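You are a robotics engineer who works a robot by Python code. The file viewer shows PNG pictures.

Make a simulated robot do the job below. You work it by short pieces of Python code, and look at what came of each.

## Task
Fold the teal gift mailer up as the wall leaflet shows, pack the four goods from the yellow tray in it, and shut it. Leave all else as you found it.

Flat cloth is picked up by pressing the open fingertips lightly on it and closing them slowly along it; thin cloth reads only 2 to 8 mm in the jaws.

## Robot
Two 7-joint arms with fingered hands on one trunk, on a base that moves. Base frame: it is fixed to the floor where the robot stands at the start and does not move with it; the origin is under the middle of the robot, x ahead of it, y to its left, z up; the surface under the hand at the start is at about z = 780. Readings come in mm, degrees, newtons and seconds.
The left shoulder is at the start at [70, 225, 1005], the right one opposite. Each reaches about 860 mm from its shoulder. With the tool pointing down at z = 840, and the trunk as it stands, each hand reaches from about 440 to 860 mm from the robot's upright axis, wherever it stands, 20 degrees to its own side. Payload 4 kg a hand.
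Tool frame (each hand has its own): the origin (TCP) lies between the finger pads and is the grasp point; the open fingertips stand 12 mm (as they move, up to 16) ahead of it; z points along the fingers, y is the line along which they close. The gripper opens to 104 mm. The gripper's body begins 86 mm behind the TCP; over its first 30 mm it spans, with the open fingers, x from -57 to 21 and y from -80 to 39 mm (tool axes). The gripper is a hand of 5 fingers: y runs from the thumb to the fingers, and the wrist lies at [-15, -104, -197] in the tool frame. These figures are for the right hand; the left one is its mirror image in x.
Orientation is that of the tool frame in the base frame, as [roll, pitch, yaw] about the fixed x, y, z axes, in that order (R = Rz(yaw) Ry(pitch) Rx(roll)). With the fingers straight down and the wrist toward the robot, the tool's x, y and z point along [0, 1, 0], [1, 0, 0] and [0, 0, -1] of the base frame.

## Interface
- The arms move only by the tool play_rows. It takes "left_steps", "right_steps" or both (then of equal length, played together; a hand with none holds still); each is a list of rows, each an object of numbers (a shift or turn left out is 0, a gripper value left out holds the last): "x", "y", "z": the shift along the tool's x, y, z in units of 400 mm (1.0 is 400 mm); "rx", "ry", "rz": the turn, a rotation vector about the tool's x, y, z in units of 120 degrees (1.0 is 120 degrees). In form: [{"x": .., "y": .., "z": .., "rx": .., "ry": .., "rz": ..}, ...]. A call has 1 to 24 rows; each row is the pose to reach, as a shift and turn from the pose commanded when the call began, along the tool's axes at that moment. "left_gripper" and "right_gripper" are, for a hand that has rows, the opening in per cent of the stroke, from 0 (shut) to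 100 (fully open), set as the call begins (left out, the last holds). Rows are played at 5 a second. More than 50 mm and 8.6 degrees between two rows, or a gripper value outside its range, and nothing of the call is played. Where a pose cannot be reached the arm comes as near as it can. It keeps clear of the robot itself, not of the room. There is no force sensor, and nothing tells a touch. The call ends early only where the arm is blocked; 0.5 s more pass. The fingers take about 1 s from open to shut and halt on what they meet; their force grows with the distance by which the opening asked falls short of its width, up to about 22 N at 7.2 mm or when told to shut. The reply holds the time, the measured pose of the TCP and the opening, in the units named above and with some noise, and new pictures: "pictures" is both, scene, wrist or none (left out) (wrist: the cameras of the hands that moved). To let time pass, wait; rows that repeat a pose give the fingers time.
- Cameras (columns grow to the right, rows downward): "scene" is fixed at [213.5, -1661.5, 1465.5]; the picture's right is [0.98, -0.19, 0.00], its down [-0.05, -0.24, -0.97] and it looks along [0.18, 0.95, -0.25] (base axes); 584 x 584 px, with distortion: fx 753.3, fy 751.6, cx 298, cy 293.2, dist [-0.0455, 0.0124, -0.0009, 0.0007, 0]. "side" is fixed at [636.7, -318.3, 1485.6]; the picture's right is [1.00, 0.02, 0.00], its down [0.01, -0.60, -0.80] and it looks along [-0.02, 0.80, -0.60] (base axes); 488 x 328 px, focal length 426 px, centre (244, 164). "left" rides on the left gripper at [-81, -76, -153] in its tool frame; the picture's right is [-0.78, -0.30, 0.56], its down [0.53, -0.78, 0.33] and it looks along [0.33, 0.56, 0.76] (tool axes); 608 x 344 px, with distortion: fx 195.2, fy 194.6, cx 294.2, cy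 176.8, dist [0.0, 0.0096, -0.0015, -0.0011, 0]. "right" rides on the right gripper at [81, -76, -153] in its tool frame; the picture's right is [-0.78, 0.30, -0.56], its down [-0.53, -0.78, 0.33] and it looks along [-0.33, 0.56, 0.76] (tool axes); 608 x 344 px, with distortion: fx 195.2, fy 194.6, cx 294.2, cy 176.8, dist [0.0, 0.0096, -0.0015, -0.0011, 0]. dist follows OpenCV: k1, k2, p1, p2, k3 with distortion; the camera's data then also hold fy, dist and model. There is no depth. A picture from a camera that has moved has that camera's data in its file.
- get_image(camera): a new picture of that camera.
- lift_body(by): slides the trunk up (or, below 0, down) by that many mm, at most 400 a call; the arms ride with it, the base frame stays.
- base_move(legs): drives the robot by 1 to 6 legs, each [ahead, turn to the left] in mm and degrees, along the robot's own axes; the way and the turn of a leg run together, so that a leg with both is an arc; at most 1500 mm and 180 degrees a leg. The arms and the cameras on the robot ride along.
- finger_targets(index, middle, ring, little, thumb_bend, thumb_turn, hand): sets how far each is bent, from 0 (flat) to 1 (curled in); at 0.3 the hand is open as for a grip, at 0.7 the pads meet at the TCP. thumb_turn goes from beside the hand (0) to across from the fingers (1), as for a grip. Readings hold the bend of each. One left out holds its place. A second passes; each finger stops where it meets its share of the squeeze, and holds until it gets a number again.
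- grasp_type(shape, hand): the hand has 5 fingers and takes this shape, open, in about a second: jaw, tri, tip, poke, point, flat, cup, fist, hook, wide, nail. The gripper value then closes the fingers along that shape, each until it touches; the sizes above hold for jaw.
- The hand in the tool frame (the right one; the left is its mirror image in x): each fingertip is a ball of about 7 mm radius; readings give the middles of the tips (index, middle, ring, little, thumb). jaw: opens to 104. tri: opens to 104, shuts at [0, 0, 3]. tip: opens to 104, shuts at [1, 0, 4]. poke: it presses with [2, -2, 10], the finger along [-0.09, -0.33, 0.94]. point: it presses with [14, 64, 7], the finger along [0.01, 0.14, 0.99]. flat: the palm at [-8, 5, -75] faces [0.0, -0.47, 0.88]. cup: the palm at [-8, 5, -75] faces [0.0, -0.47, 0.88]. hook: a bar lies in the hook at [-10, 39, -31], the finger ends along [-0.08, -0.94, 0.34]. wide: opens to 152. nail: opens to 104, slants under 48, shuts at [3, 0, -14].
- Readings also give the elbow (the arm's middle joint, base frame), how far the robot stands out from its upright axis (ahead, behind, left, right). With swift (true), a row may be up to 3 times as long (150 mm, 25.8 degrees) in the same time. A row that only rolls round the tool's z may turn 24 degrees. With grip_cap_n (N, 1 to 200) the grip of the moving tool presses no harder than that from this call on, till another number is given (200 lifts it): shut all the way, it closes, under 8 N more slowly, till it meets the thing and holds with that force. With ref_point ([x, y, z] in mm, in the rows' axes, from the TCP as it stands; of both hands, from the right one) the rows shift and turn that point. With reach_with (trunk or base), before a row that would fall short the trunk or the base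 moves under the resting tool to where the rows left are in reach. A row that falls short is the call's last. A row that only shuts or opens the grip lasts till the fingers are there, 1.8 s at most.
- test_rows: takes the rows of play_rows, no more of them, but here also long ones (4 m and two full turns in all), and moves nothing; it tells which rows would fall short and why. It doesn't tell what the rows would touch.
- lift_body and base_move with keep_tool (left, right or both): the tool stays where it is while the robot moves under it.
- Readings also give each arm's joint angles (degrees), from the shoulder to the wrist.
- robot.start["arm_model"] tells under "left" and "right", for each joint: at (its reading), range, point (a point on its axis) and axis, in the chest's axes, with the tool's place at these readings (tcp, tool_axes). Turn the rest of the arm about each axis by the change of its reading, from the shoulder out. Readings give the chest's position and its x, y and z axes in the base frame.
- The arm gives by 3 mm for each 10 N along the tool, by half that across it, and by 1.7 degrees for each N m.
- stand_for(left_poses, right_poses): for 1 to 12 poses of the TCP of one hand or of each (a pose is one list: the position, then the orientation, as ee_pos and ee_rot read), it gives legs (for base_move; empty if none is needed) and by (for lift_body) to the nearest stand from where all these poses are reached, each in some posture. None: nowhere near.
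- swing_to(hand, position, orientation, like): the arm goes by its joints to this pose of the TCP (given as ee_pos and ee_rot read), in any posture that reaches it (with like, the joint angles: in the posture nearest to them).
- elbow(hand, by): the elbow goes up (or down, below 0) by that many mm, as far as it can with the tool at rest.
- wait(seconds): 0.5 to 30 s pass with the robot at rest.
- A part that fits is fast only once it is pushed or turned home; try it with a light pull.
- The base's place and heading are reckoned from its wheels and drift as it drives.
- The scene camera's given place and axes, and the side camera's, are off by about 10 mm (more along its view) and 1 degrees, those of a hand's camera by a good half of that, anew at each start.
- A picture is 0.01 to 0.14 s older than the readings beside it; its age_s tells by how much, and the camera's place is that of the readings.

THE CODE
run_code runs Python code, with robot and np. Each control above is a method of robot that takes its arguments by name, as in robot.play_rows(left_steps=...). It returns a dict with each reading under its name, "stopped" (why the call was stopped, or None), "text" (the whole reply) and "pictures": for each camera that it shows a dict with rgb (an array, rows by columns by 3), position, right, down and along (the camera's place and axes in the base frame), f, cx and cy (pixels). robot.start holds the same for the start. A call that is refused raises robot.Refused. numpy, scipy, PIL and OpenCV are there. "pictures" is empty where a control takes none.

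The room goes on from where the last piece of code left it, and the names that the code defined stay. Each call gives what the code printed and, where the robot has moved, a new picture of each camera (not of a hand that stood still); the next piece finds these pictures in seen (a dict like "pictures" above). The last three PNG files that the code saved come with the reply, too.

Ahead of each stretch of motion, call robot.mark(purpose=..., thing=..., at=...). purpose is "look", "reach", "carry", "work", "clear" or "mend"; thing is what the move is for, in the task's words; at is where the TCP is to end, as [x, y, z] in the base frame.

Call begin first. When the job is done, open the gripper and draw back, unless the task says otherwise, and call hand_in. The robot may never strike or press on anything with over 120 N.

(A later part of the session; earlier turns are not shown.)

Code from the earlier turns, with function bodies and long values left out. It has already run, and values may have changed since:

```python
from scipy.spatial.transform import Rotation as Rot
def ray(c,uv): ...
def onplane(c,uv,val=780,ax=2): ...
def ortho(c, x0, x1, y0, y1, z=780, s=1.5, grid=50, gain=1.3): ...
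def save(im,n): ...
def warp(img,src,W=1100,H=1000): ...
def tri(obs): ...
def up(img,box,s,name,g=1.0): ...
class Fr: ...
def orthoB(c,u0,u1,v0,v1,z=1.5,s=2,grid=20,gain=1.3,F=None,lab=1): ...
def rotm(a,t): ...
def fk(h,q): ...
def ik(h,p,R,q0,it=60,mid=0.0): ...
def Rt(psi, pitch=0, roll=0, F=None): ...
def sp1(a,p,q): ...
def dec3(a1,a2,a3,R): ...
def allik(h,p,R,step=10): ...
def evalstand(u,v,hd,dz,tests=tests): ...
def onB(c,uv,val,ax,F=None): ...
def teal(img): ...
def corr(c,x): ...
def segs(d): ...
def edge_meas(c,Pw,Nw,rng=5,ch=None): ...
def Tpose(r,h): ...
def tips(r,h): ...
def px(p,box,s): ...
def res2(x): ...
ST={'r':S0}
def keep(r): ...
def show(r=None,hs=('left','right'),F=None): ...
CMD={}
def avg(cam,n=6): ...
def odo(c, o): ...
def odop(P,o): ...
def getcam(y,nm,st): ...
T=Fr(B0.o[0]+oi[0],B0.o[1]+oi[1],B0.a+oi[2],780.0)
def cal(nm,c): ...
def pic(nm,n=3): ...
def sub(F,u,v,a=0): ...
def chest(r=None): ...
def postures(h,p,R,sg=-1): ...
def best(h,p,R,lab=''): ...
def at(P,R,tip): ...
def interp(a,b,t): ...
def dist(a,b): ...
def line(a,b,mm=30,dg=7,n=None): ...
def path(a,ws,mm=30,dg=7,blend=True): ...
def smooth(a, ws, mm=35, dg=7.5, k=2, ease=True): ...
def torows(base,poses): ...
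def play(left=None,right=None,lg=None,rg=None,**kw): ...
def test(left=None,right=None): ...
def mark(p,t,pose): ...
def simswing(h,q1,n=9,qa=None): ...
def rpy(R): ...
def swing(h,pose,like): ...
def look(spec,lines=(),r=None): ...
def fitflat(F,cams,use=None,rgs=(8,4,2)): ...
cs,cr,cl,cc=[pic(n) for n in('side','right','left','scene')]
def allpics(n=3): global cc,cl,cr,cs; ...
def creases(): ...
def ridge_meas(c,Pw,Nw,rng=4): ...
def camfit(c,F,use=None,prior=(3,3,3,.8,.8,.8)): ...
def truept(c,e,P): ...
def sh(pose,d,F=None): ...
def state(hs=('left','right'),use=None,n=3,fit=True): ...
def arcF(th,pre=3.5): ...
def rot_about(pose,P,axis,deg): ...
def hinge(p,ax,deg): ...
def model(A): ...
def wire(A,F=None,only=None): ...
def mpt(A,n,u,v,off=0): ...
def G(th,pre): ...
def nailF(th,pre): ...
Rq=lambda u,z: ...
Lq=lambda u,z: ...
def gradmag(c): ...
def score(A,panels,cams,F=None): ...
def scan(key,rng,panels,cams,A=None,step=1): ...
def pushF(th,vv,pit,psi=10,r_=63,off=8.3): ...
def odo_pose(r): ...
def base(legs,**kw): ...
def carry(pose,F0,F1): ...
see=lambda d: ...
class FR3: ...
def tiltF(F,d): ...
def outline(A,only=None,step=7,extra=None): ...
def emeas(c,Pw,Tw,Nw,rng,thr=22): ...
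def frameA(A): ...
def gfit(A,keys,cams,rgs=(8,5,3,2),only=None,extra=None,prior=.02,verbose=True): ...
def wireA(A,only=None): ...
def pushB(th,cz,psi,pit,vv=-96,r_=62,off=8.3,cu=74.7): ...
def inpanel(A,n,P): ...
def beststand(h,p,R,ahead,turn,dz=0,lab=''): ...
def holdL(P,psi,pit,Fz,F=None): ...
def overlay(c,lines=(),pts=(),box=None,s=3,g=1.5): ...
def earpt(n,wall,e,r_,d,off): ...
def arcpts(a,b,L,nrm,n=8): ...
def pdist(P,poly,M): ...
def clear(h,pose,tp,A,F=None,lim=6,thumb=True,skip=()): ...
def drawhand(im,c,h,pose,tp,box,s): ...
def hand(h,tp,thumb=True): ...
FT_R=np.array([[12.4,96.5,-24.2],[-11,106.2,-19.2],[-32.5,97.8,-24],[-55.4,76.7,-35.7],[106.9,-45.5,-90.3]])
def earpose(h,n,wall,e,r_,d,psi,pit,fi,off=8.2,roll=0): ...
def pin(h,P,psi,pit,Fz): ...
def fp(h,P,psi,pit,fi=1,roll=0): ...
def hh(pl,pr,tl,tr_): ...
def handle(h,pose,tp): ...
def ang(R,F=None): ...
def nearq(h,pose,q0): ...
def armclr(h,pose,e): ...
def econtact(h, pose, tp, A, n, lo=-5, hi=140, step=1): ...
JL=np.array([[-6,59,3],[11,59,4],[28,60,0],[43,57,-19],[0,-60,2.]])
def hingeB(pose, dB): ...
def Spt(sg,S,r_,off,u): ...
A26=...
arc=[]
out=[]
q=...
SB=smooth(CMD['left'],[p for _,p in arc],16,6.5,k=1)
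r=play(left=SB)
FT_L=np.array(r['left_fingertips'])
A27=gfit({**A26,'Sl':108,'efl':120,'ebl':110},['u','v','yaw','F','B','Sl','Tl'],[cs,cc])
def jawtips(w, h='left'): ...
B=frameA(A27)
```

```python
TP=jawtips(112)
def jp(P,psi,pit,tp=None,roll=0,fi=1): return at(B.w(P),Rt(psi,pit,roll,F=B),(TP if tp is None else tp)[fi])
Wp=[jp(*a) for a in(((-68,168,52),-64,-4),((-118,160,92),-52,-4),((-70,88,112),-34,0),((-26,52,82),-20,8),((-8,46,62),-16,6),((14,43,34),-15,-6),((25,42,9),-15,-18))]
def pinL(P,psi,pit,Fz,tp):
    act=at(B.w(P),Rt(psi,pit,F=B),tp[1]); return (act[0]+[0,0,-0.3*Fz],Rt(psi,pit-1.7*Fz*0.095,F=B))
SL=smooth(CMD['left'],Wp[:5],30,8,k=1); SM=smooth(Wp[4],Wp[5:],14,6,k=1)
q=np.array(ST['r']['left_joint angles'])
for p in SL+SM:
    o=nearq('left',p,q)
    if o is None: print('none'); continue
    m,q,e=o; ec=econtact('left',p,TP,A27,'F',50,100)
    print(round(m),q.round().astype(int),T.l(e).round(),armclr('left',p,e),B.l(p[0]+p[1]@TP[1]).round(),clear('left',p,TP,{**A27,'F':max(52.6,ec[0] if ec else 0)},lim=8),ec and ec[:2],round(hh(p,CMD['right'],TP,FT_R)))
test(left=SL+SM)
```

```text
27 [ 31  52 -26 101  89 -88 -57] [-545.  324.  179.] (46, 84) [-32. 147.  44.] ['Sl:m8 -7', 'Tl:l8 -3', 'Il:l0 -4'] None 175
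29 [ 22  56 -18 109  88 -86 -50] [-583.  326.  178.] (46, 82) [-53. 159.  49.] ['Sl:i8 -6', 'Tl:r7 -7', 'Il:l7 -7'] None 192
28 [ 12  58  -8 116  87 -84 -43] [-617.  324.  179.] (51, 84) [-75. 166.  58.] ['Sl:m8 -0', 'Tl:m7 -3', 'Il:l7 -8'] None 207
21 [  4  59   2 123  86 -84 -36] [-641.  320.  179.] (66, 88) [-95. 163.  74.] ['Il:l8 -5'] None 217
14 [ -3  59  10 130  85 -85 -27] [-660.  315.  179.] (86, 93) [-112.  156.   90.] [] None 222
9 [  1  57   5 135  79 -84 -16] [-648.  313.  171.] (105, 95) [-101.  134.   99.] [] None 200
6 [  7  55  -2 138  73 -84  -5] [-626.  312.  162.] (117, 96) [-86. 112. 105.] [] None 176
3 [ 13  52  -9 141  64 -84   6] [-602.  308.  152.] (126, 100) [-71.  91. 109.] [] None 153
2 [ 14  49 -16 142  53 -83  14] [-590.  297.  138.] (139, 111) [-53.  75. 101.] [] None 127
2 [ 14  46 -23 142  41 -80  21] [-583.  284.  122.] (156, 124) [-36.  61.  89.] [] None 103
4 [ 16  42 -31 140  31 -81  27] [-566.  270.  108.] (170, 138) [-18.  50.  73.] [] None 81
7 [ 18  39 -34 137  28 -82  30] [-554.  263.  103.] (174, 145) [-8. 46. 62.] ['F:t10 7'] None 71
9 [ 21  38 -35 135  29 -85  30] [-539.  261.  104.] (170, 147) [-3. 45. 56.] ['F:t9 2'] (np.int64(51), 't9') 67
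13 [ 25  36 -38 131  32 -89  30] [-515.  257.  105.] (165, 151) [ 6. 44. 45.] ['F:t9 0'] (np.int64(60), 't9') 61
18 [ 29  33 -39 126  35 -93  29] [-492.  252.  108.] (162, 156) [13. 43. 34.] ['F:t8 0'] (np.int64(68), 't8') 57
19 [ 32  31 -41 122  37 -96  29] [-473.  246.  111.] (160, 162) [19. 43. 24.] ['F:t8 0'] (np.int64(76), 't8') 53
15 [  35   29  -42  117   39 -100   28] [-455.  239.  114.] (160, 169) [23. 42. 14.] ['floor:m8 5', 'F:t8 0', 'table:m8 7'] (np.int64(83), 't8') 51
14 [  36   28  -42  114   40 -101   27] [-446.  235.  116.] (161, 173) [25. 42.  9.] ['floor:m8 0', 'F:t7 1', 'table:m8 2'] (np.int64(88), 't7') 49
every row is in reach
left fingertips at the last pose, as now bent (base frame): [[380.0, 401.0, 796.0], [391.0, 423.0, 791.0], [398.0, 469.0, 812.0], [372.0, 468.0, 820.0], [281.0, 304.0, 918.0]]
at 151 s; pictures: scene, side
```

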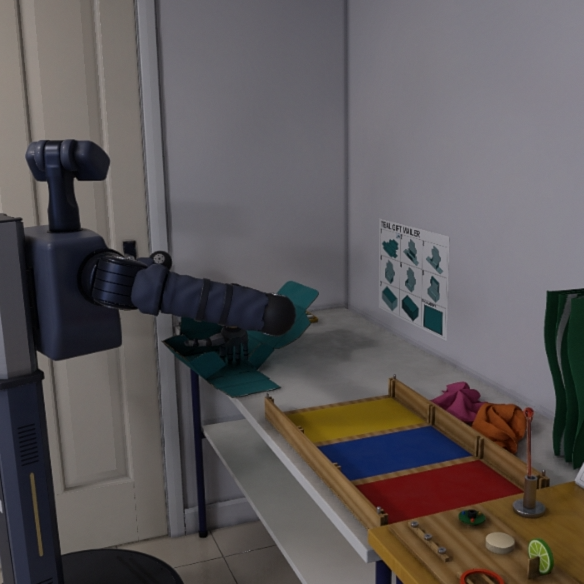

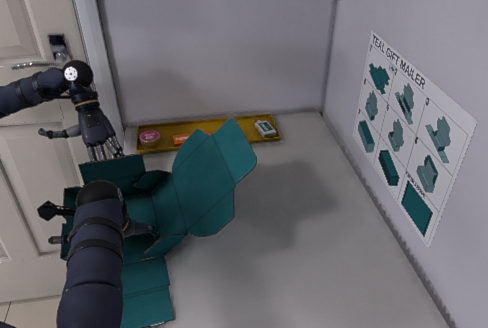

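```python
Wp=[jp(*a) for a in(((-66,172,50),-64,-2),((-118,166,88),-54,-4),((-66,90,112),-40,-4),((-26,52,84),-22,5),((-10,46,62),-16,6),((14,43,34),-15,-6),((25,42,9),-15,-18))]
SL=smooth(CMD['left'],Wp[:4],30,8,k=1)
mark('reach','front wall and floor of the mailer',SL[-1])
r=play(left=SL,lg=74); show(); print(r['left_shape'],r['left_fingertips'])
allpics(); A28=gfit(A27,['u','v','yaw','F','B','Sl','Tl'],[cs,cc])
look([('side',(0,90,280,328),3.5,1.6),('left',None,1.5,1.3),('scene',(110,260,340,410),4,1.6)],wireA(A28))
```

```text
t 153.8 stopped None
left tcp [-87.2  67.5  78. ] lag [ 1.1  2.2 -1.7] rot [-0.3  0.1 -0. ] grip 112.2 bend [0.29, 0.28, 0.27, 0.25, 0.38, 0.97] 
   tips [[-31.9, 39.4, 82.7], [-24.6, 53.7, 81.6], [-18.3, 69.0, 86.2], [-16.4, 85.1, 104.5], [-146.2, 91.8, 72.4]] 
   q [19.9, 46.6, -30.3, 139.8, 40.3, -79.7, 26.0] elb [-378.  337.  133.]
right tcp [ -13.6 -126.1   12.9] lag [5.4 6.  4. ] rot [ 3.2 -1.4 -0.4] grip 168.2 bend [0.0, 0.0, 0.0, 0.0, 0.0, 0.05] 
   tips [[7.2, -29.6, 7.8], [33.4, -22.9, 6.5], [49.9, -42.3, 7.6], [66.0, -65.0, 25.5], [-120.9, -107.8, 111.9]] 
   q [72.5, 35.4, -89.8, 110.0, 67.2, -66.0, 16.1] elb [ -57. -476.  260.]
wide [[-5.3, 62.0, 0.7], [10.7, 63.3, 1.9], [27.2, 63.8, -2.8], [42.8, 61.1, -21.5], [0.4, -64.1, 0.0]]
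u=-137.4±0.2 v=15.9±0.4 yaw=8.0±0.1 F=54.4±1.2 B=40.6±0.1 Sl=58.8±1.8 Tl=-15.6±2.5 n [180, 120] med 0.22
at 154 s; pictures: scene, left, side, a.png, b.png, c.png
```

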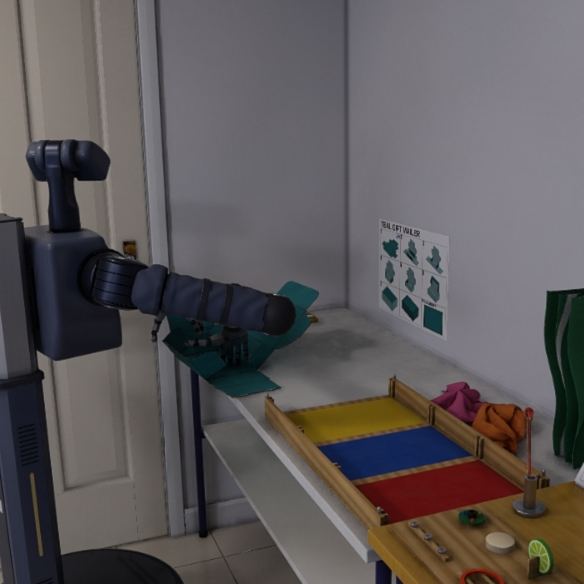

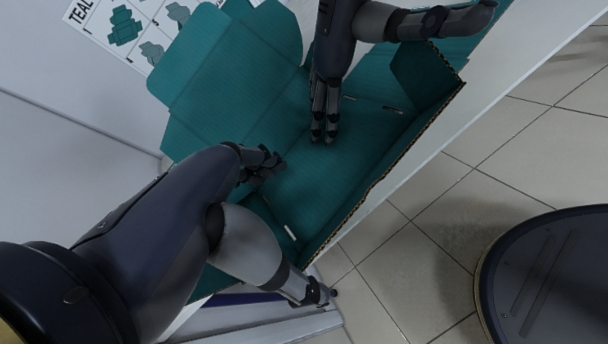

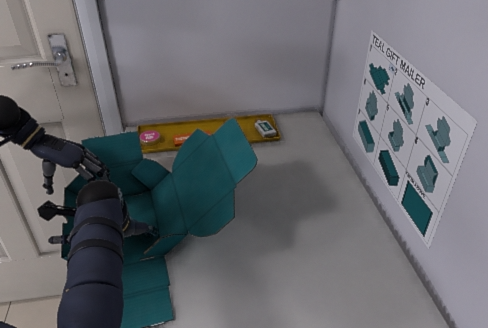

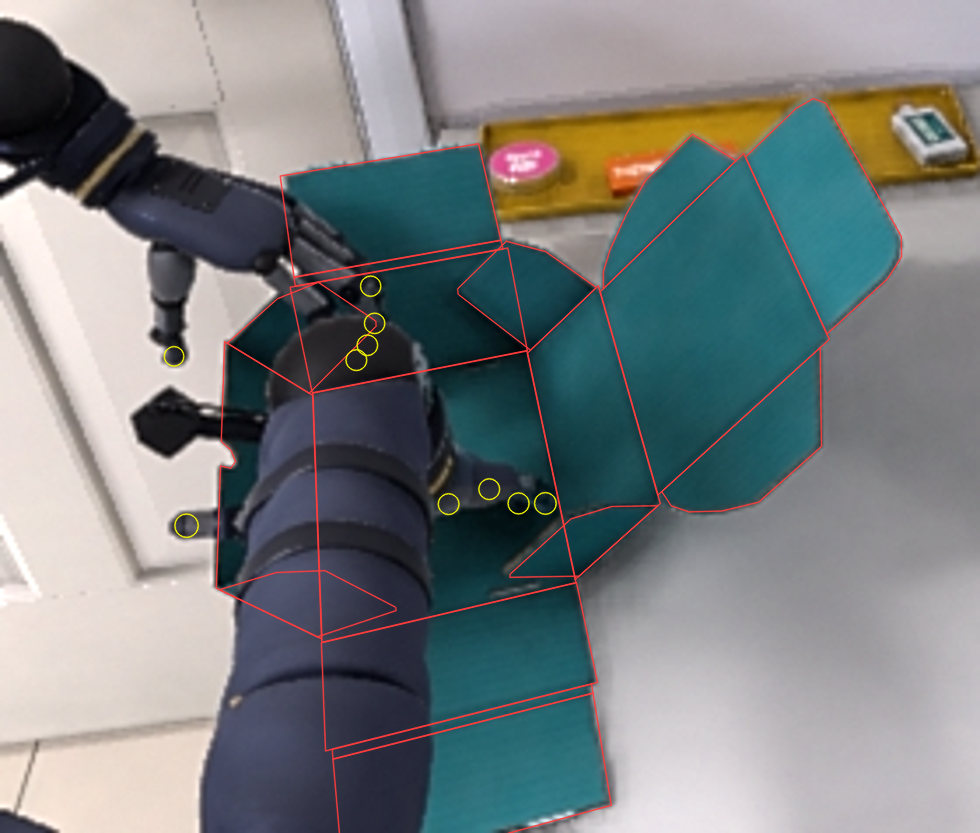

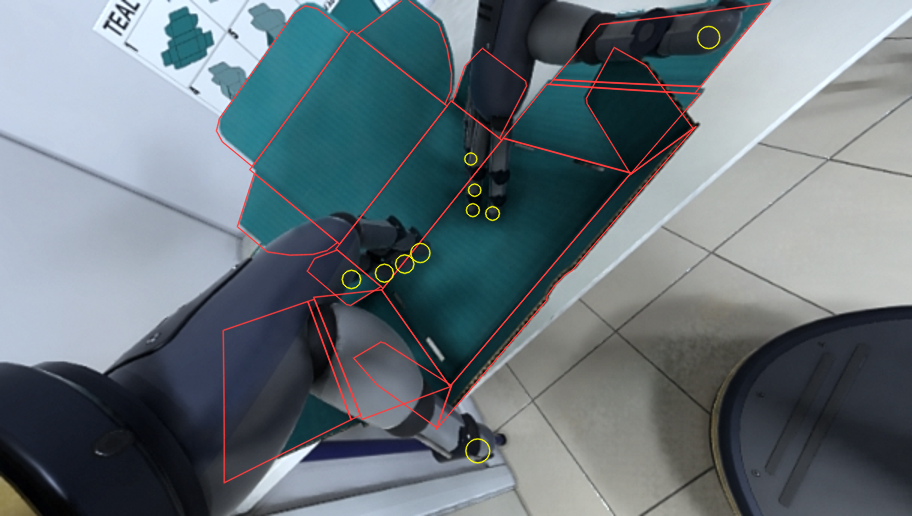

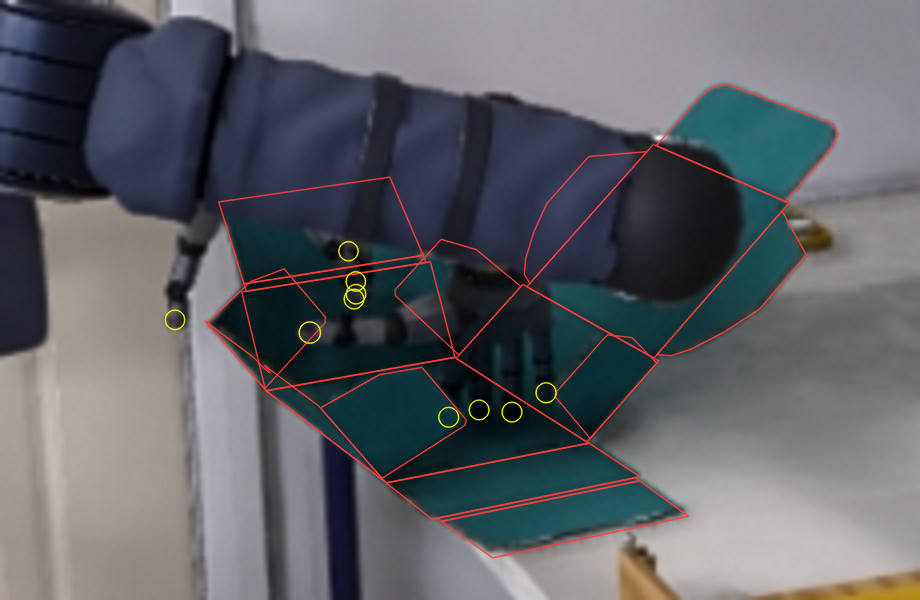

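```python
p,R=Tpose(ST['r'],'left'); tpL=np.array(ST['r']['left_fingertips'])
P,Rr,N=hand('left',tpL); ti=[i for i,n in enumerate(N) if n[0]=='t']
print(P[ti].round())
ln=[P[ti]@R.T+p]
grid=[np.array([[0,y,-120],[0,y,10.]])@R.T+p for y in(-80,-60,-40,-20)]+[np.array([[0,-80,z],[0,-20,z]])@R.T+p for z in(-120,-100,-80,-60,-40,-20,0)]
SHOWTIPS=False
look([('scene',(135,295,185,350),18,2.0),('side',(25,135,85,200),14,1.5),('left',(190,190,370,330),5,2.0)],ln+grid)
SHOWTIPS=True
```

```text
[[ -11.  -22. -103.]
 [ -10.  -32.  -95.]
 [  -9.  -40.  -86.]
 [  -8.  -47.  -77.]
 [  -7.  -53.  -68.]
 [  -6.  -58.  -58.]
 [  -5.  -62.  -47.]
 [  -4.  -64.  -36.]
 [  -2.  -65.  -24.]
 [  -1.  -65.  -12.]
 [   0.  -64.    0.]]
at 154 s; pictures: a.png, b.png, c.png
```

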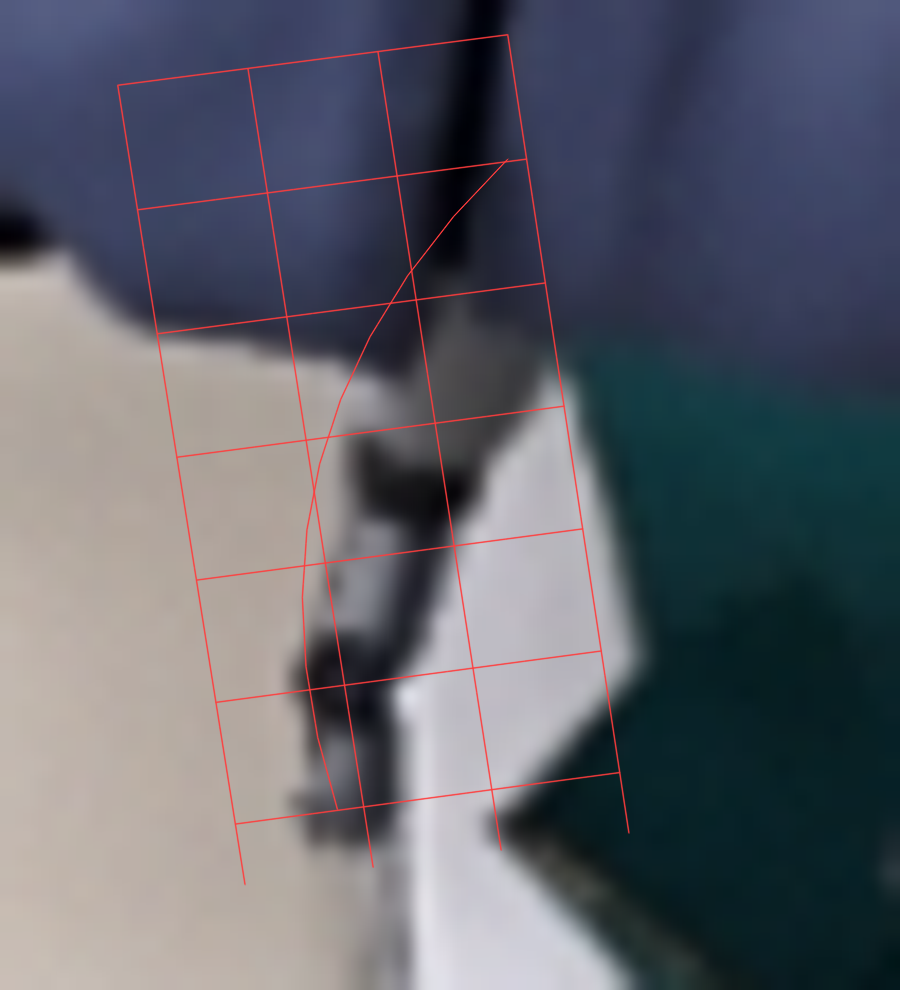

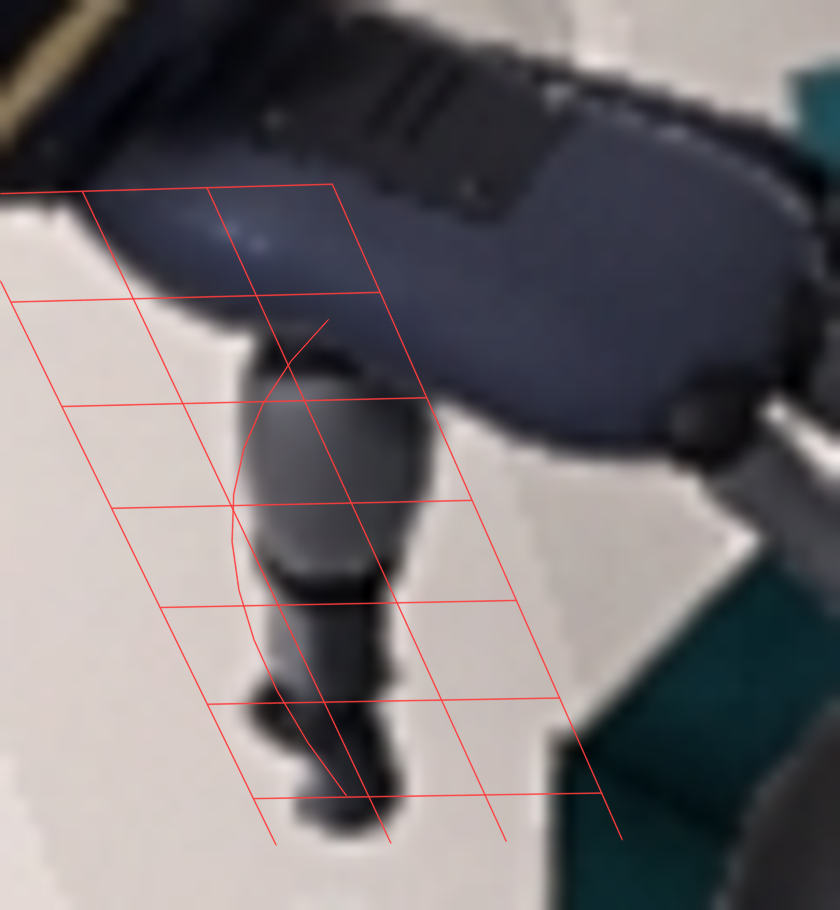

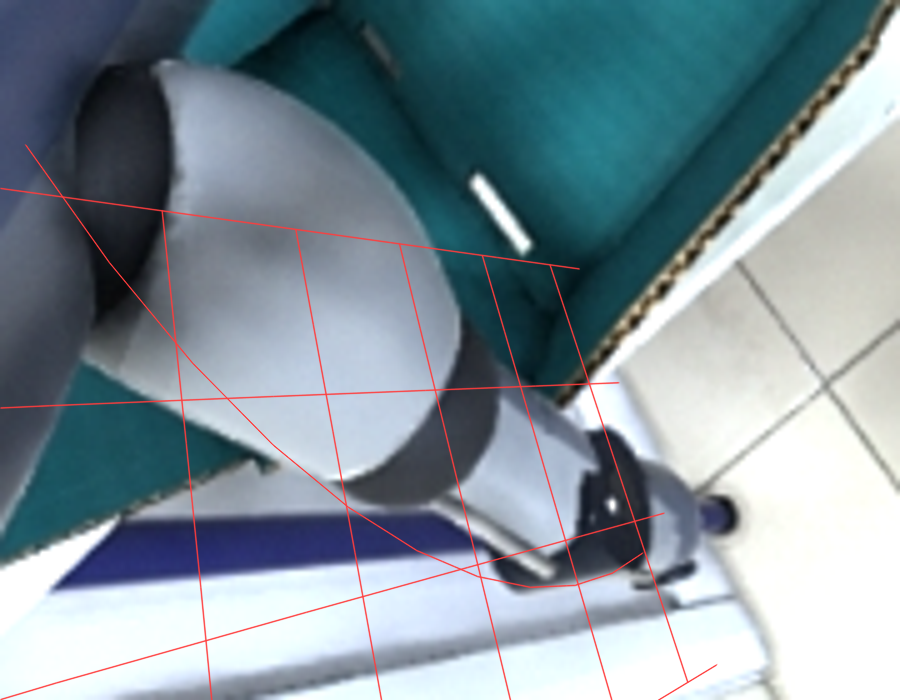

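```python
_hand0=hand
THP=np.array([[11,-25,-100],[9.5,-30,-86],[8,-36,-72],[7,-41,-62],[6,-46,-52],[4.5,-50,-45],[3,-53,-38],[2,-57,-30],[1,-61,-22],[0.5,-63,-11],[0,-64,0.]]); THR=np.array([12,14,16,14,11,9.5,9,8.5,8,7,7.])
def hand(h,tp,thumb=True):
    P,R,N=_hand0(h,tp,thumb)
    if thumb:
        m=np.array([1,1,1.]) if h=='right' else np.array([-1,1,1.]); t=np.array(tp[4])*m
        a=THP[-1]-THP[0]; b=t-THP[0]; Q=Rot.align_vectors([b],[a])[0].as_matrix()
        q=THP[0]+(THP-THP[0])@Q.T*np.linalg.norm(b)/np.linalg.norm(a); ti=[i for i,n in enumerate(N) if n[0]=='t']; P[ti]=q*m; R[ti]=THR
    return P,R,N
B=frameA(A28); A28.update(Sl=51,Tl=0,F=53); TP=np.array([[-5.5,62.5,1],[11,63,2],[27,63.5,-2.5],[43,61,-21.5],[0,-64,0]])
Pc=np.array([-1,-55.5,-14.])
def Ftop(F,v): f=np.radians(F); return np.array([-74.7-74.9*np.cos(f)-np.sin(f),v,1+74.9*np.sin(f)-np.cos(f)])
Wf=[at(B.w(Ftop(F_,v)),Rt(a,b,F=B),Pc) for F_,v,a,b in((50,70,-18,3),(61,68,-16,-4),(71,68,-15,-11),(80,68,-15,-19),(88,68,-15,-25.5))]
Wf[0]=sh(Wf[0],B.R@[-4,0,-3])
for p in Wf:
    ec=econtact('left',p,TP,A28,'F',45,100); print(ec,B.l(TP@p[1].T+p[0])[[0,1,4]].round().tolist(),clear('left',p,TP,{**A28,'F':ec[0] if ec else 53},lim=8),round(hh(p,CMD['right'],TP,FT_R)))
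SM=smooth(CMD['left'],Wf,13,5.5,k=1); print(len(SM)); test(left=SM)
```

```text
(np.int64(46), 't9', array([-152.,   71.,   -7.])) [[-16.0, 28.0, 46.0], [-10.0, 43.0, 45.0], [-134.0, 72.0, 40.0]] ['F:t9 0'] 63
(np.int64(61), 't9', array([-151.,   71.,   -8.])) [[-1.0, 32.0, 43.0], [4.0, 47.0, 42.0], [-121.0, 72.0, 53.0]] ['F:t9 1'] 64
(np.int64(71), 't9', array([-151.,   71.,   -8.])) [[8.0, 34.0, 34.0], [12.0, 50.0, 33.0], [-110.0, 72.0, 59.0]] ['F:t9 1'] 64
(np.int64(80), 't9', array([-151.,   71.,   -8.])) [[13.0, 36.0, 22.0], [18.0, 52.0, 21.0], [-101.0, 72.0, 64.0]] ['F:t9 1'] 62
(np.int64(88), 't9', array([-150.,   71.,   -8.])) [[17.0, 38.0, 11.0], [21.0, 54.0, 10.0], [-91.0, 73.0, 67.0]] ['floor:m8 1', 'F:t9 1', 'table:m8 3'] 62
9
every row is in reach
left fingertips at the last pose, as now bent (base frame): [[345.0, 417.0, 792.0], [344.0, 434.0, 790.0], [346.0, 450.0, 793.0], [350.0, 466.0, 813.0], [231.0, 415.0, 847.0]]
at 154 s; pictures: scene, side
```

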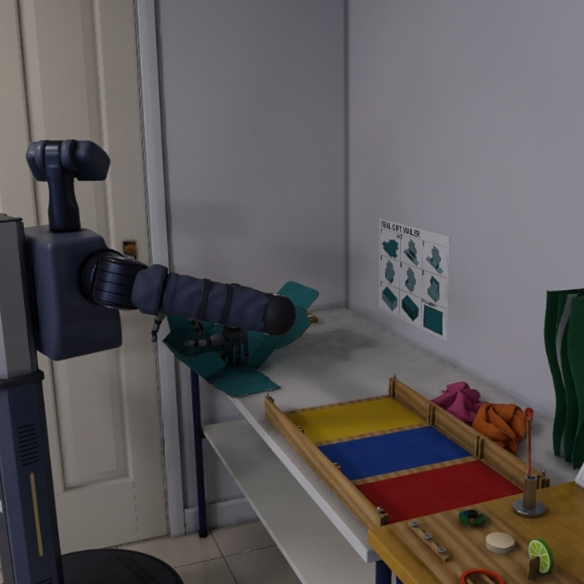

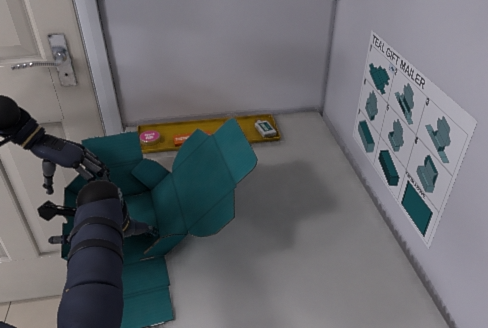

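```python
Wf=[at(B.w(Ftop(F_,v)),Rt(a,b,F=B),Pc) for F_,v,a,b in((50,62,-18,3),(61,54,-16,-4),(71,54,-15,-11),(80,54,-15,-19),(86,54,-15,-25.5))]
Wf[0]=sh(Wf[0],B.R@[-4,0,-3])
tipP=B.l(Wf[-1][0]+Wf[-1][1]@TP[1]); print(tipP)
pl=at(B.w([tipP[0],tipP[1],9]),Rt(-15,-26,F=B),TP[1]); pl=(pl[0]+[0,0,-6.0],Rt(-15,-28,F=B))
SM=smooth(CMD['left'],Wf,13,5.5,k=1)+line(Wf[-1],pl,5,2)
mark('work','front wall and floor of the mailer',SM[-1])
r=play(left=SM); show(); print(r['left_fingertips'])
allpics(); A29=gfit({**A28,'F':87,'efl':90},['u','v','yaw','F','B','Sl','efr'],[cs,cc])
look([('side',(0,90,280,328),3.5,1.6),('left',None,1.5,1.3),('scene',(110,260,340,410),4,1.6)],wireA(A29))
```

```text
[18.84194275 39.69155947 10.19086137]
t 156.7 stopped None
left tcp [-34.5  44.8  39.5] lag [3.3 1.3 7.1] rot [-0.1 -1.4 -0.3] grip 114.3 bend [0.29, 0.3, 0.27, 0.25, 0.38, 0.97] 
   tips [[17.3, 25.3, 11.1], [20.6, 41.2, 11.0], [28.9, 55.8, 13.6], [38.8, 69.2, 31.6], [-88.8, 59.8, 69.1]] 
   q [46.7, 28.1, -50.5, 107.7, 50.4, -104.3, 31.5] elb [-238.  267.  152.]
right tcp [ -14.3 -127.    13. ] lag [4.8 5.7 4.1] rot [ 3.1 -1.5 -0.5] grip 168.5 bend [0.0, 0.0, 0.0, 0.0, 0.0, 0.05] 
   tips [[6.7, -30.8, 7.2], [32.8, -23.9, 6.5], [49.5, -42.5, 8.1], [65.4, -66.0, 25.5], [-121.7, -108.5, 111.8]] 
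   q [72.4, 35.3, -89.9, 109.9, 67.2, -66.1, 16.2] elb [ -56. -477.  263.]
[[-5.3, 62.0, 0.7], [10.9, 61.2, 1.3], [27.2, 63.8, -2.8], [42.8, 61.1, -21.5], [0.3, -63.6, -1.2]]
u=-137.1±0.2 v=15.7±0.4 yaw=7.9±0.1 F=87.0±25.0 B=40.7±0.1 Sl=41.6±0.8 efr=67.0±25.0 n [160, 133] med 0.24
at 157 s; pictures: scene, left, side, a.png, b.png, c.png
```

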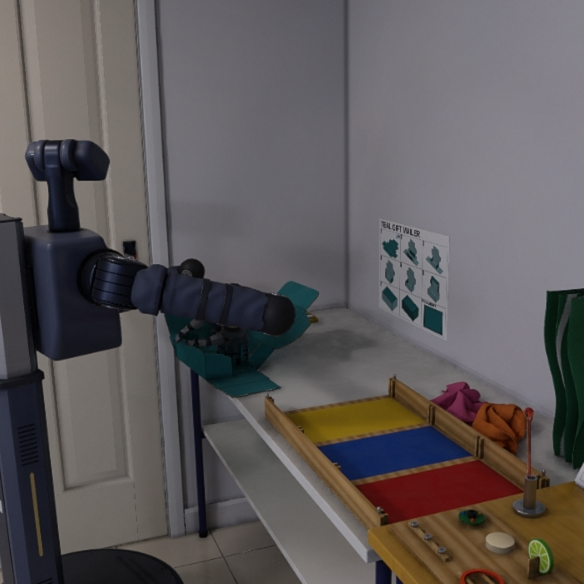

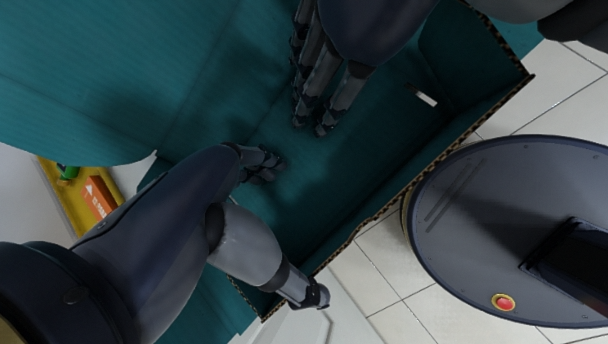

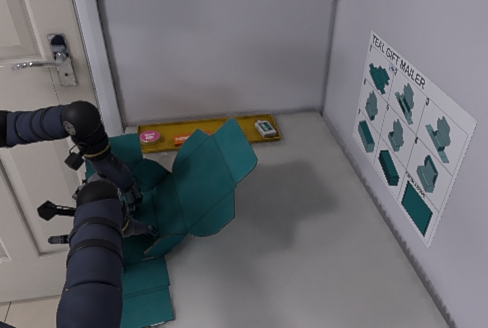

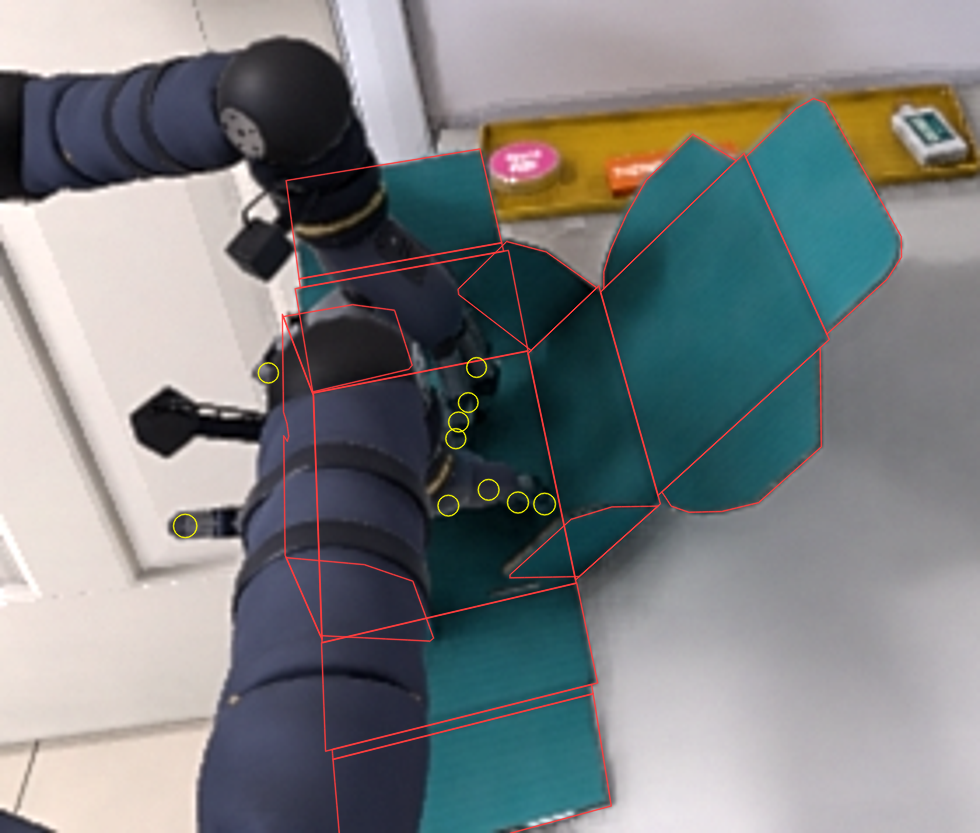

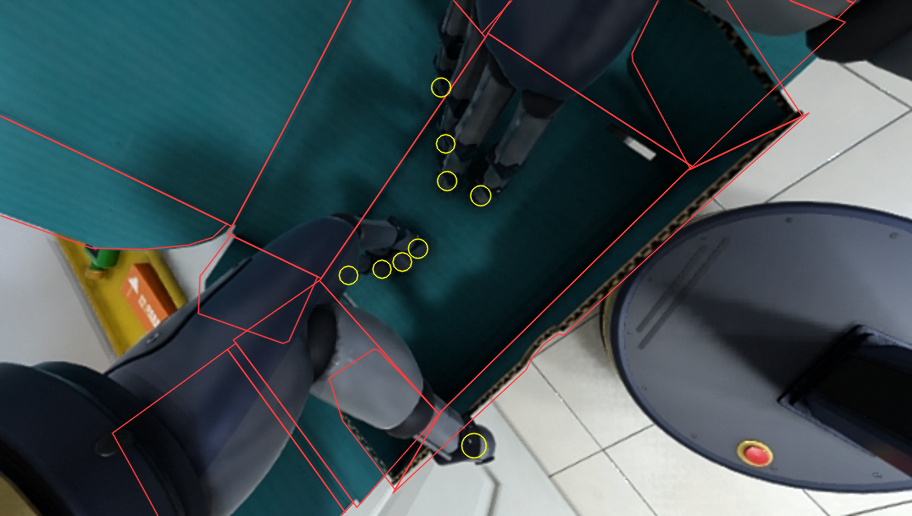

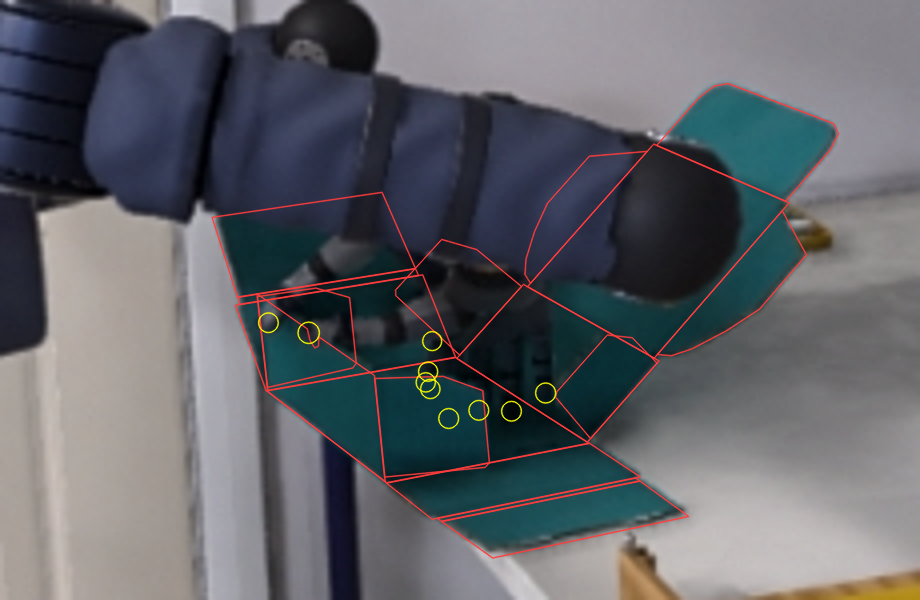

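```python
A29.update(F=89.5,efl=84,efr=67); B=frameA(A29)
TPL=np.array(ST['r']['left_fingertips']); PLact=Tpose(ST['r'],'left')
FLAT=np.array([[12.4,96.5,-24.2],[-11,106.2,-19.2],[-32.5,97.8,-24],[-55.4,76.7,-35.7],[41,56,-47]])
Pl=np.array([-48.5,31,-68.])
def finS(u=48,v=-123.5,z=82,roll=5,psi=90,pit=35):
    p=at(B.w([u,v,z]),Rt(psi,pit,F=B),Pl); return rot_about(p,B.w([u,v,z]),B.R[:,1],roll)
fin=finS(); print(B.l(FLAT@fin[1].T+fin[0]).round())
for d in(0,-20,-49):
    p=hingeB(fin,d); print(d,clear('right',p,FLAT,{**A29,'B':90+d},lim=10),round(hh(PLact,p,TPL,FLAT)))
now=Tpose(ST['r'],'right'); print(B.l(now[0]+now[1]@Pl))
pre1=hingeB(sh(fin,B.R@[-8,0,30]),-49); pre2=hingeB(sh(fin,B.R@[0,0,9]),-49)
m1=at(B.w([58,-112,128]),interp(now,pre1,.25)[1],Pl); m2=at(B.w([92,-120,132]),interp(now,pre1,.7)[1],Pl)
R1=smooth(now,[m1,m2,pre1,pre2],26,8,k=1)
q=np.array(ST['r']['right_joint angles'])
for i,p in enumerate(R1):
    m,q,e=nearq('right',p,q); print(round(m),q.round().astype(int),T.l(e).round(),B.l(p[0]+p[1]@Pl).round(),clear('right',p,FT_R,A29,lim=8),clear('right',p,FLAT,A29,lim=8),round(hh(PLact,p,TPL,FT_R)),round(hh(PLact,p,TPL,FLAT)))
```

```text
[[-13. -45.  89.]
 [ 11. -34.  88.]
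 [ 32. -44.  86.]
 [ 55. -68.  81.]
 [-41. -91.  87.]]
0 ['efr:t6 2', 'ebr:r0 5'] 37
-20 ['ebr:r0 5'] 43
-49 ['ebr:r0 5'] 76
[ 47.17087031 -95.89717285  69.56097453]
34 [ 71  37 -86 110  71 -66  14] [-132. -477.  260.] [ 50. -99.  82.] [] [] 39 39
34 [ 74  40 -87 110  80 -61  11] [-133. -493.  276.] [  54. -105.  104.] [] [] 34 34
35 [ 77  43 -87 109  90 -56   6] [-136. -509.  290.] [  59. -111.  124.] [] [] 34 34
38 [ 78  45 -88 106 100 -52   0] [-140. -519.  294.] [  67. -115.  130.] [] [] 32 32
41 [ 77  46 -89 103 111 -48  -8] [-142. -525.  293.] [  75. -117.  132.] [] [] 33 33
41 [ 77  47 -90  99 123 -46 -17] [-144. -528.  291.] [  83. -119.  132.] [] [] 40 40
29 [ 75  47 -90  96 135 -46 -26] [-146. -528.  286.] [  92. -120.  131.] [] [] 49 49
17 [ 73  46 -91  90 147 -47 -36] [-145. -523.  276.] [ 105. -122.  123.] [] [] 62 62
5 [ 71  44 -92  82 159 -51 -45] [-144. -513.  263.] [ 121. -125.  111.] [] [] 79 79
8 [ 60  40 -79  75 156 -58 -44] [-156. -502.  217.] [ 130. -125.   92.] [] [] 88 88
8 [ 58  40 -78  75 156 -58 -46] [-159. -501.  210.] [ 125. -124.   80.] [] [] 82 82
at 157 s; pictures: none, as the robot has not moved
```

```python
fin=finS(roll=2)
pre1=hingeB(sh(fin,B.R@[-8,0,32]),-49); pre2=hingeB(sh(fin,B.R@[0,0,12]),-49)
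m1=at(B.w([56,-112,130]),interp(now,pre1,.22)[1],Pl); m2=at(B.w([92,-120,132]),interp(now,pre1,.7)[1],Pl)
R1=smooth(CMD['right'],[m1,m2,pre1,pre2],28,8,k=1)
mark('reach','right back ear of the mailer',R1[-1])
r=play(right=R1,rg=100); show(); print(r['right_shape'],r['right_fingertips'])
allpics(); A30=gfit(A29,['u','v','yaw','B','Sl','ebr'],[cs,cc])
p,R=Tpose(r,'right'); tpR=np.array(r['right_fingertips']); P,Rr,N=hand('right',tpR); Pw=P@R.T+p
sk=[Pw[[i for i,n in enumerate(N) if n[0]==c and n[1].isdigit()]] for c in 'imrlt']
look([('side',(60,130,240,300),5.5,1.6),('right',None,1.6,1.5),('scene',(190,280,320,390),7,1.6)],wireA(A30)+sk)
```

```text
t 159.4 stopped None
left tcp [-33.5  45.4  38.9] lag [4.6 1.6 6.5] rot [-0.2 -1.2 -0.3] grip 111.3 bend [0.29, 0.3, 0.31, 0.31, 0.38, 0.97] 
   tips [[17.1, 25.6, 10.8], [20.2, 42.9, 11.2], [24.1, 57.1, 12.4], [35.5, 71.8, 30.2], [-86.3, 58.6, 65.9]] 
   q [46.8, 28.0, -50.3, 107.7, 50.6, -104.5, 31.6] elb [-240.  269.  151.]
right tcp [  39.7 -107.3   73.2] lag [-0.   2.6 -0.4] rot [-0.1  0.1 -0.6] grip 0.0 bend [0.01, 0.0, 0.0, 0.0, 0.7, 0.0] 
   tips [[88.4, -43.6, 126.0], [105.7, -32.1, 113.0], [119.4, -41.8, 96.2], [131.9, -65.9, 76.0], [69.4, -88.9, 148.5]] 
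   q [46.5, 36.5, -57.4, 75.5, 136.6, -62.0, -37.5] elb [-114. -496.  164.]
flat [[11.0, 93.0, -21.1], [-9.9, 105.6, -18.7], [-31.6, 97.9, -24.3], [-55.4, 76.7, -35.7], [40.1, 55.5, -46.9]]
u=-136.4±0.2 v=16.1±0.6 yaw=8.3±0.1 B=40.7±0.1 Sl=40.1±0.7 ebr=63.9±25.0 n [149, 123] med 0.22
at 159 s; pictures: scene, right, side, a.png, b.png, c.png
```

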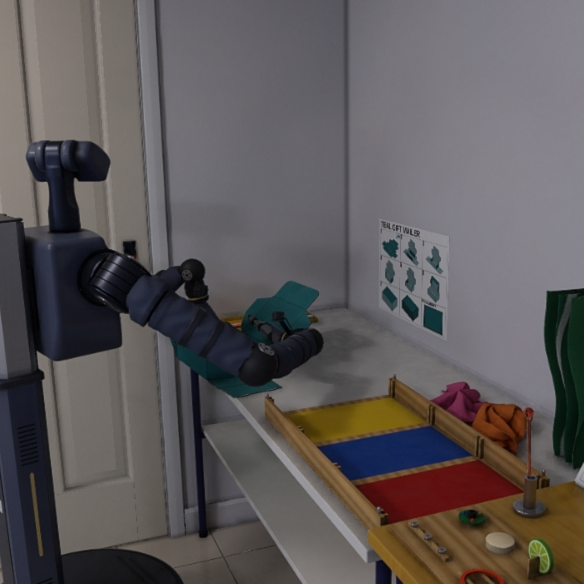

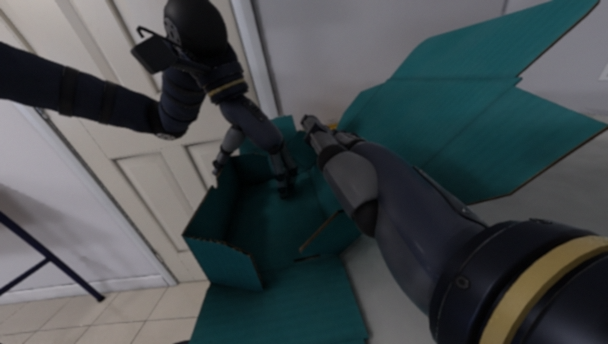

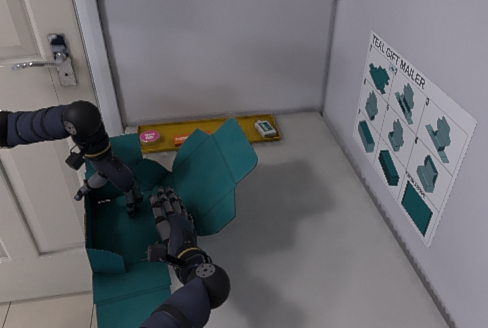

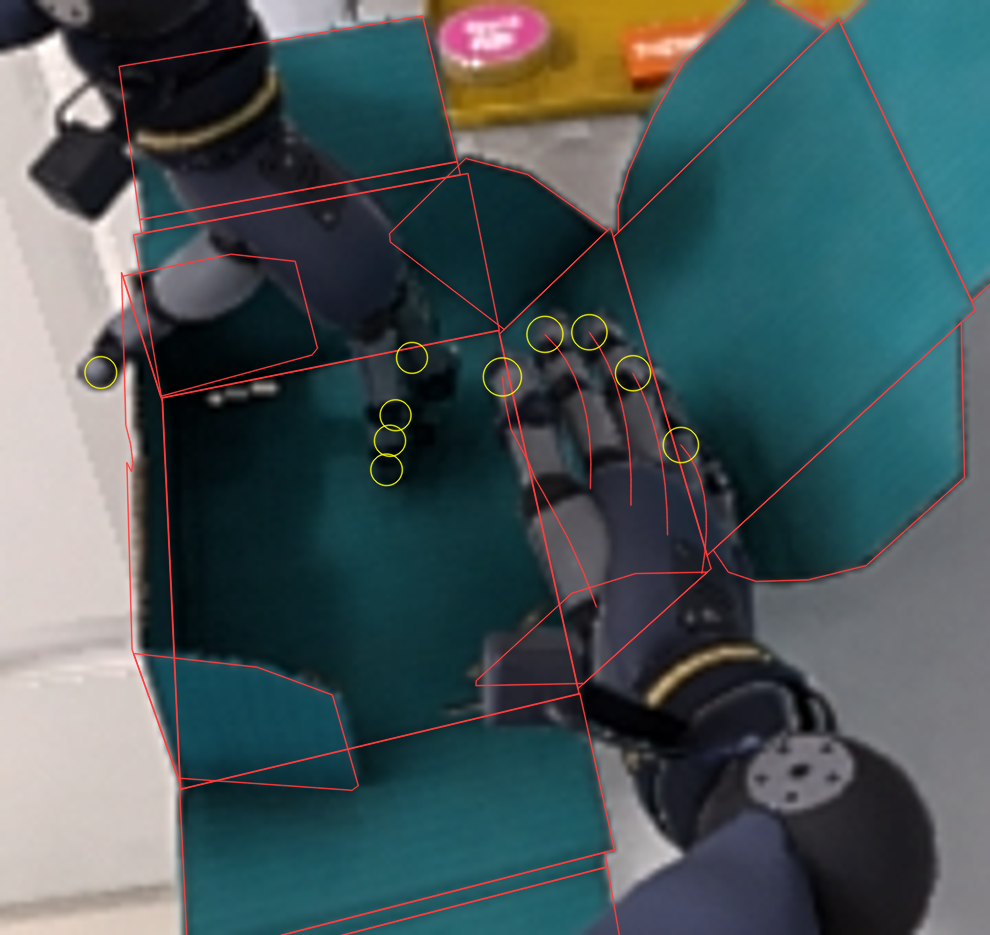

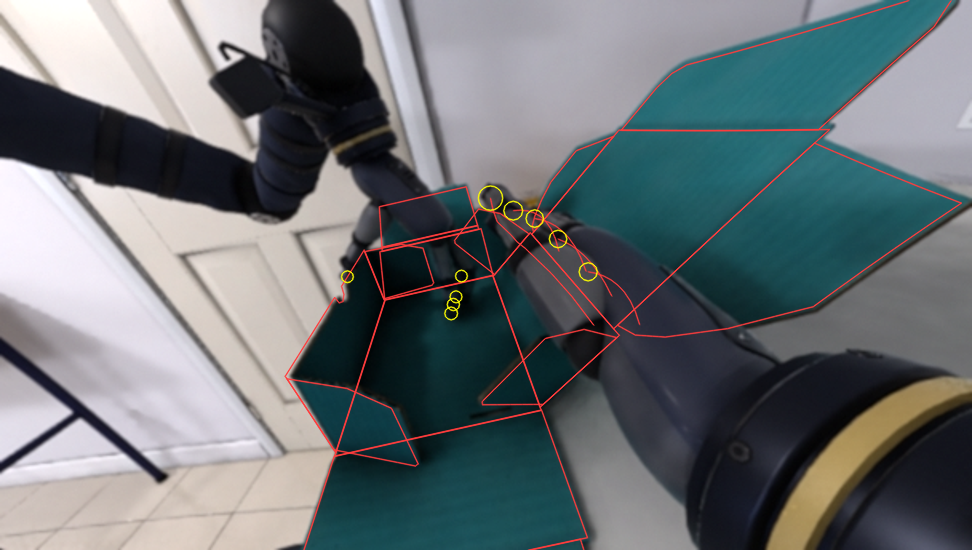

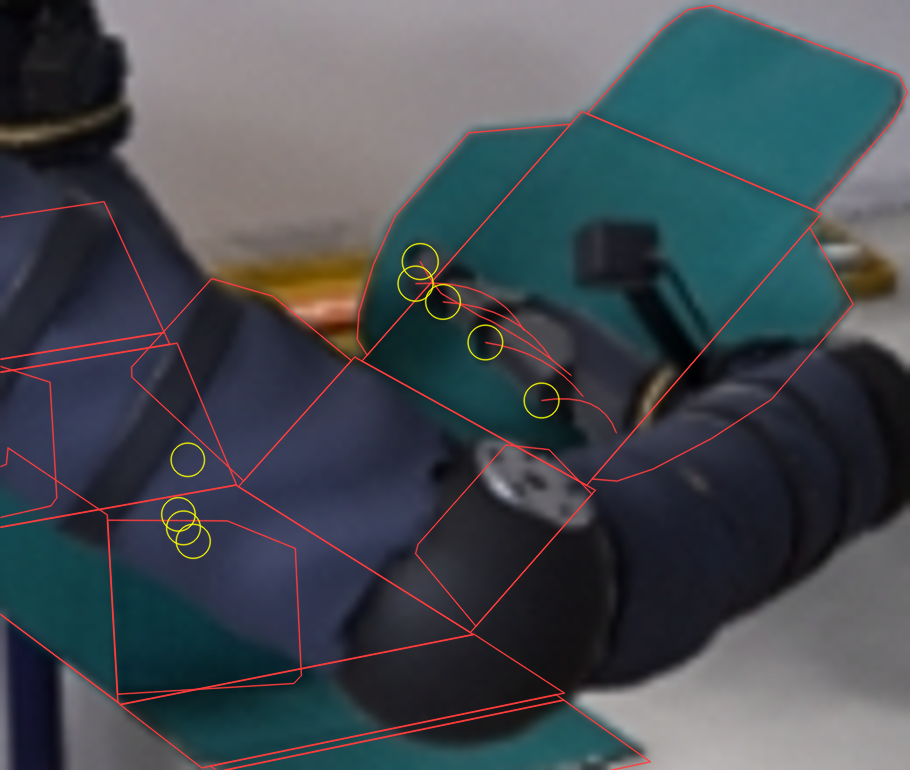

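```python
B=frameA(A30)
fin=finS(u=41,v=-116,z=81,roll=2.5)
ws=[hingeB(sh(fin,B.R@[0,0,dz]),d) for d,dz in((-49,2),(-42,0),(-30,-.5),(-20,-1),(-10,-1.5),(0,-2))]
R2=smooth(CMD['right'],ws,11,5,k=1); print(len(R2),[round(hh(Tpose(ST['r'],'left'),p,TPL,FLAT)) for p in R2])
mark('work','back wall of the mailer',R2[-1])
r=play(right=R2); show(); print(r['right_fingertips'])
allpics(); A31=gfit({**A30,'B':86,'ebl':82},['u','v','yaw','B','L','Sl'],[cs,cc])
look([('side',(60,90,240,300),4.5,1.6),('right',None,1.6,1.8),('left',None,1.6,1.8)],wireA(A31))
```

```text
12 [75, 63, 54, 48, 43, 38, 34, 31, 30, 30, 31, 32]
t 162.3 stopped None
left tcp [-34.1  45.2  38.8] lag [4.5 1.5 6.4] rot [-0.1 -1.4 -0.2] grip 112.0 bend [0.29, 0.3, 0.31, 0.31, 0.37, 0.97] 
   tips [[17.8, 24.5, 10.1], [19.8, 42.5, 11.3], [23.8, 57.3, 13.6], [35.1, 71.3, 30.5], [-88.3, 60.6, 67.5]] 
   q [46.8, 28.0, -50.4, 107.6, 50.4, -104.3, 31.6] elb [-233.  270.  154.]
right tcp [  -9.7 -102.8    8.6] lag [ 1.  -0.4  0.9] rot [-0.4 -0.1 -0.5] grip 0.0 bend [0.01, 0.0, 0.0, 0.0, 0.32, 0.0] 
   tips [[-16.6, -36.5, 78.9], [4.1, -26.6, 83.5], [25.7, -36.3, 82.8], [49.1, -60.4, 79.2], [-46.0, -81.8, 81.8]] 
   q [32.5, 45.0, -56.1, 101.2, 116.2, -36.5, -69.2] elb [-176. -549.  147.]
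[[10.5, 94.2, -20.0], [-9.9, 105.6, -18.7], [-31.6, 97.9, -24.3], [-55.4, 76.7, -35.7], [39.6, 57.6, -47.2]]
u=-136.5±0.3 v=15.9±0.4 yaw=8.2±0.1 B=77.5±0.4 L=-1.2±0.5 Sl=39.3±0.5 n [148, 99] med 0.23
at 162 s; pictures: scene, right, side, a.png, b.png, c.png
```

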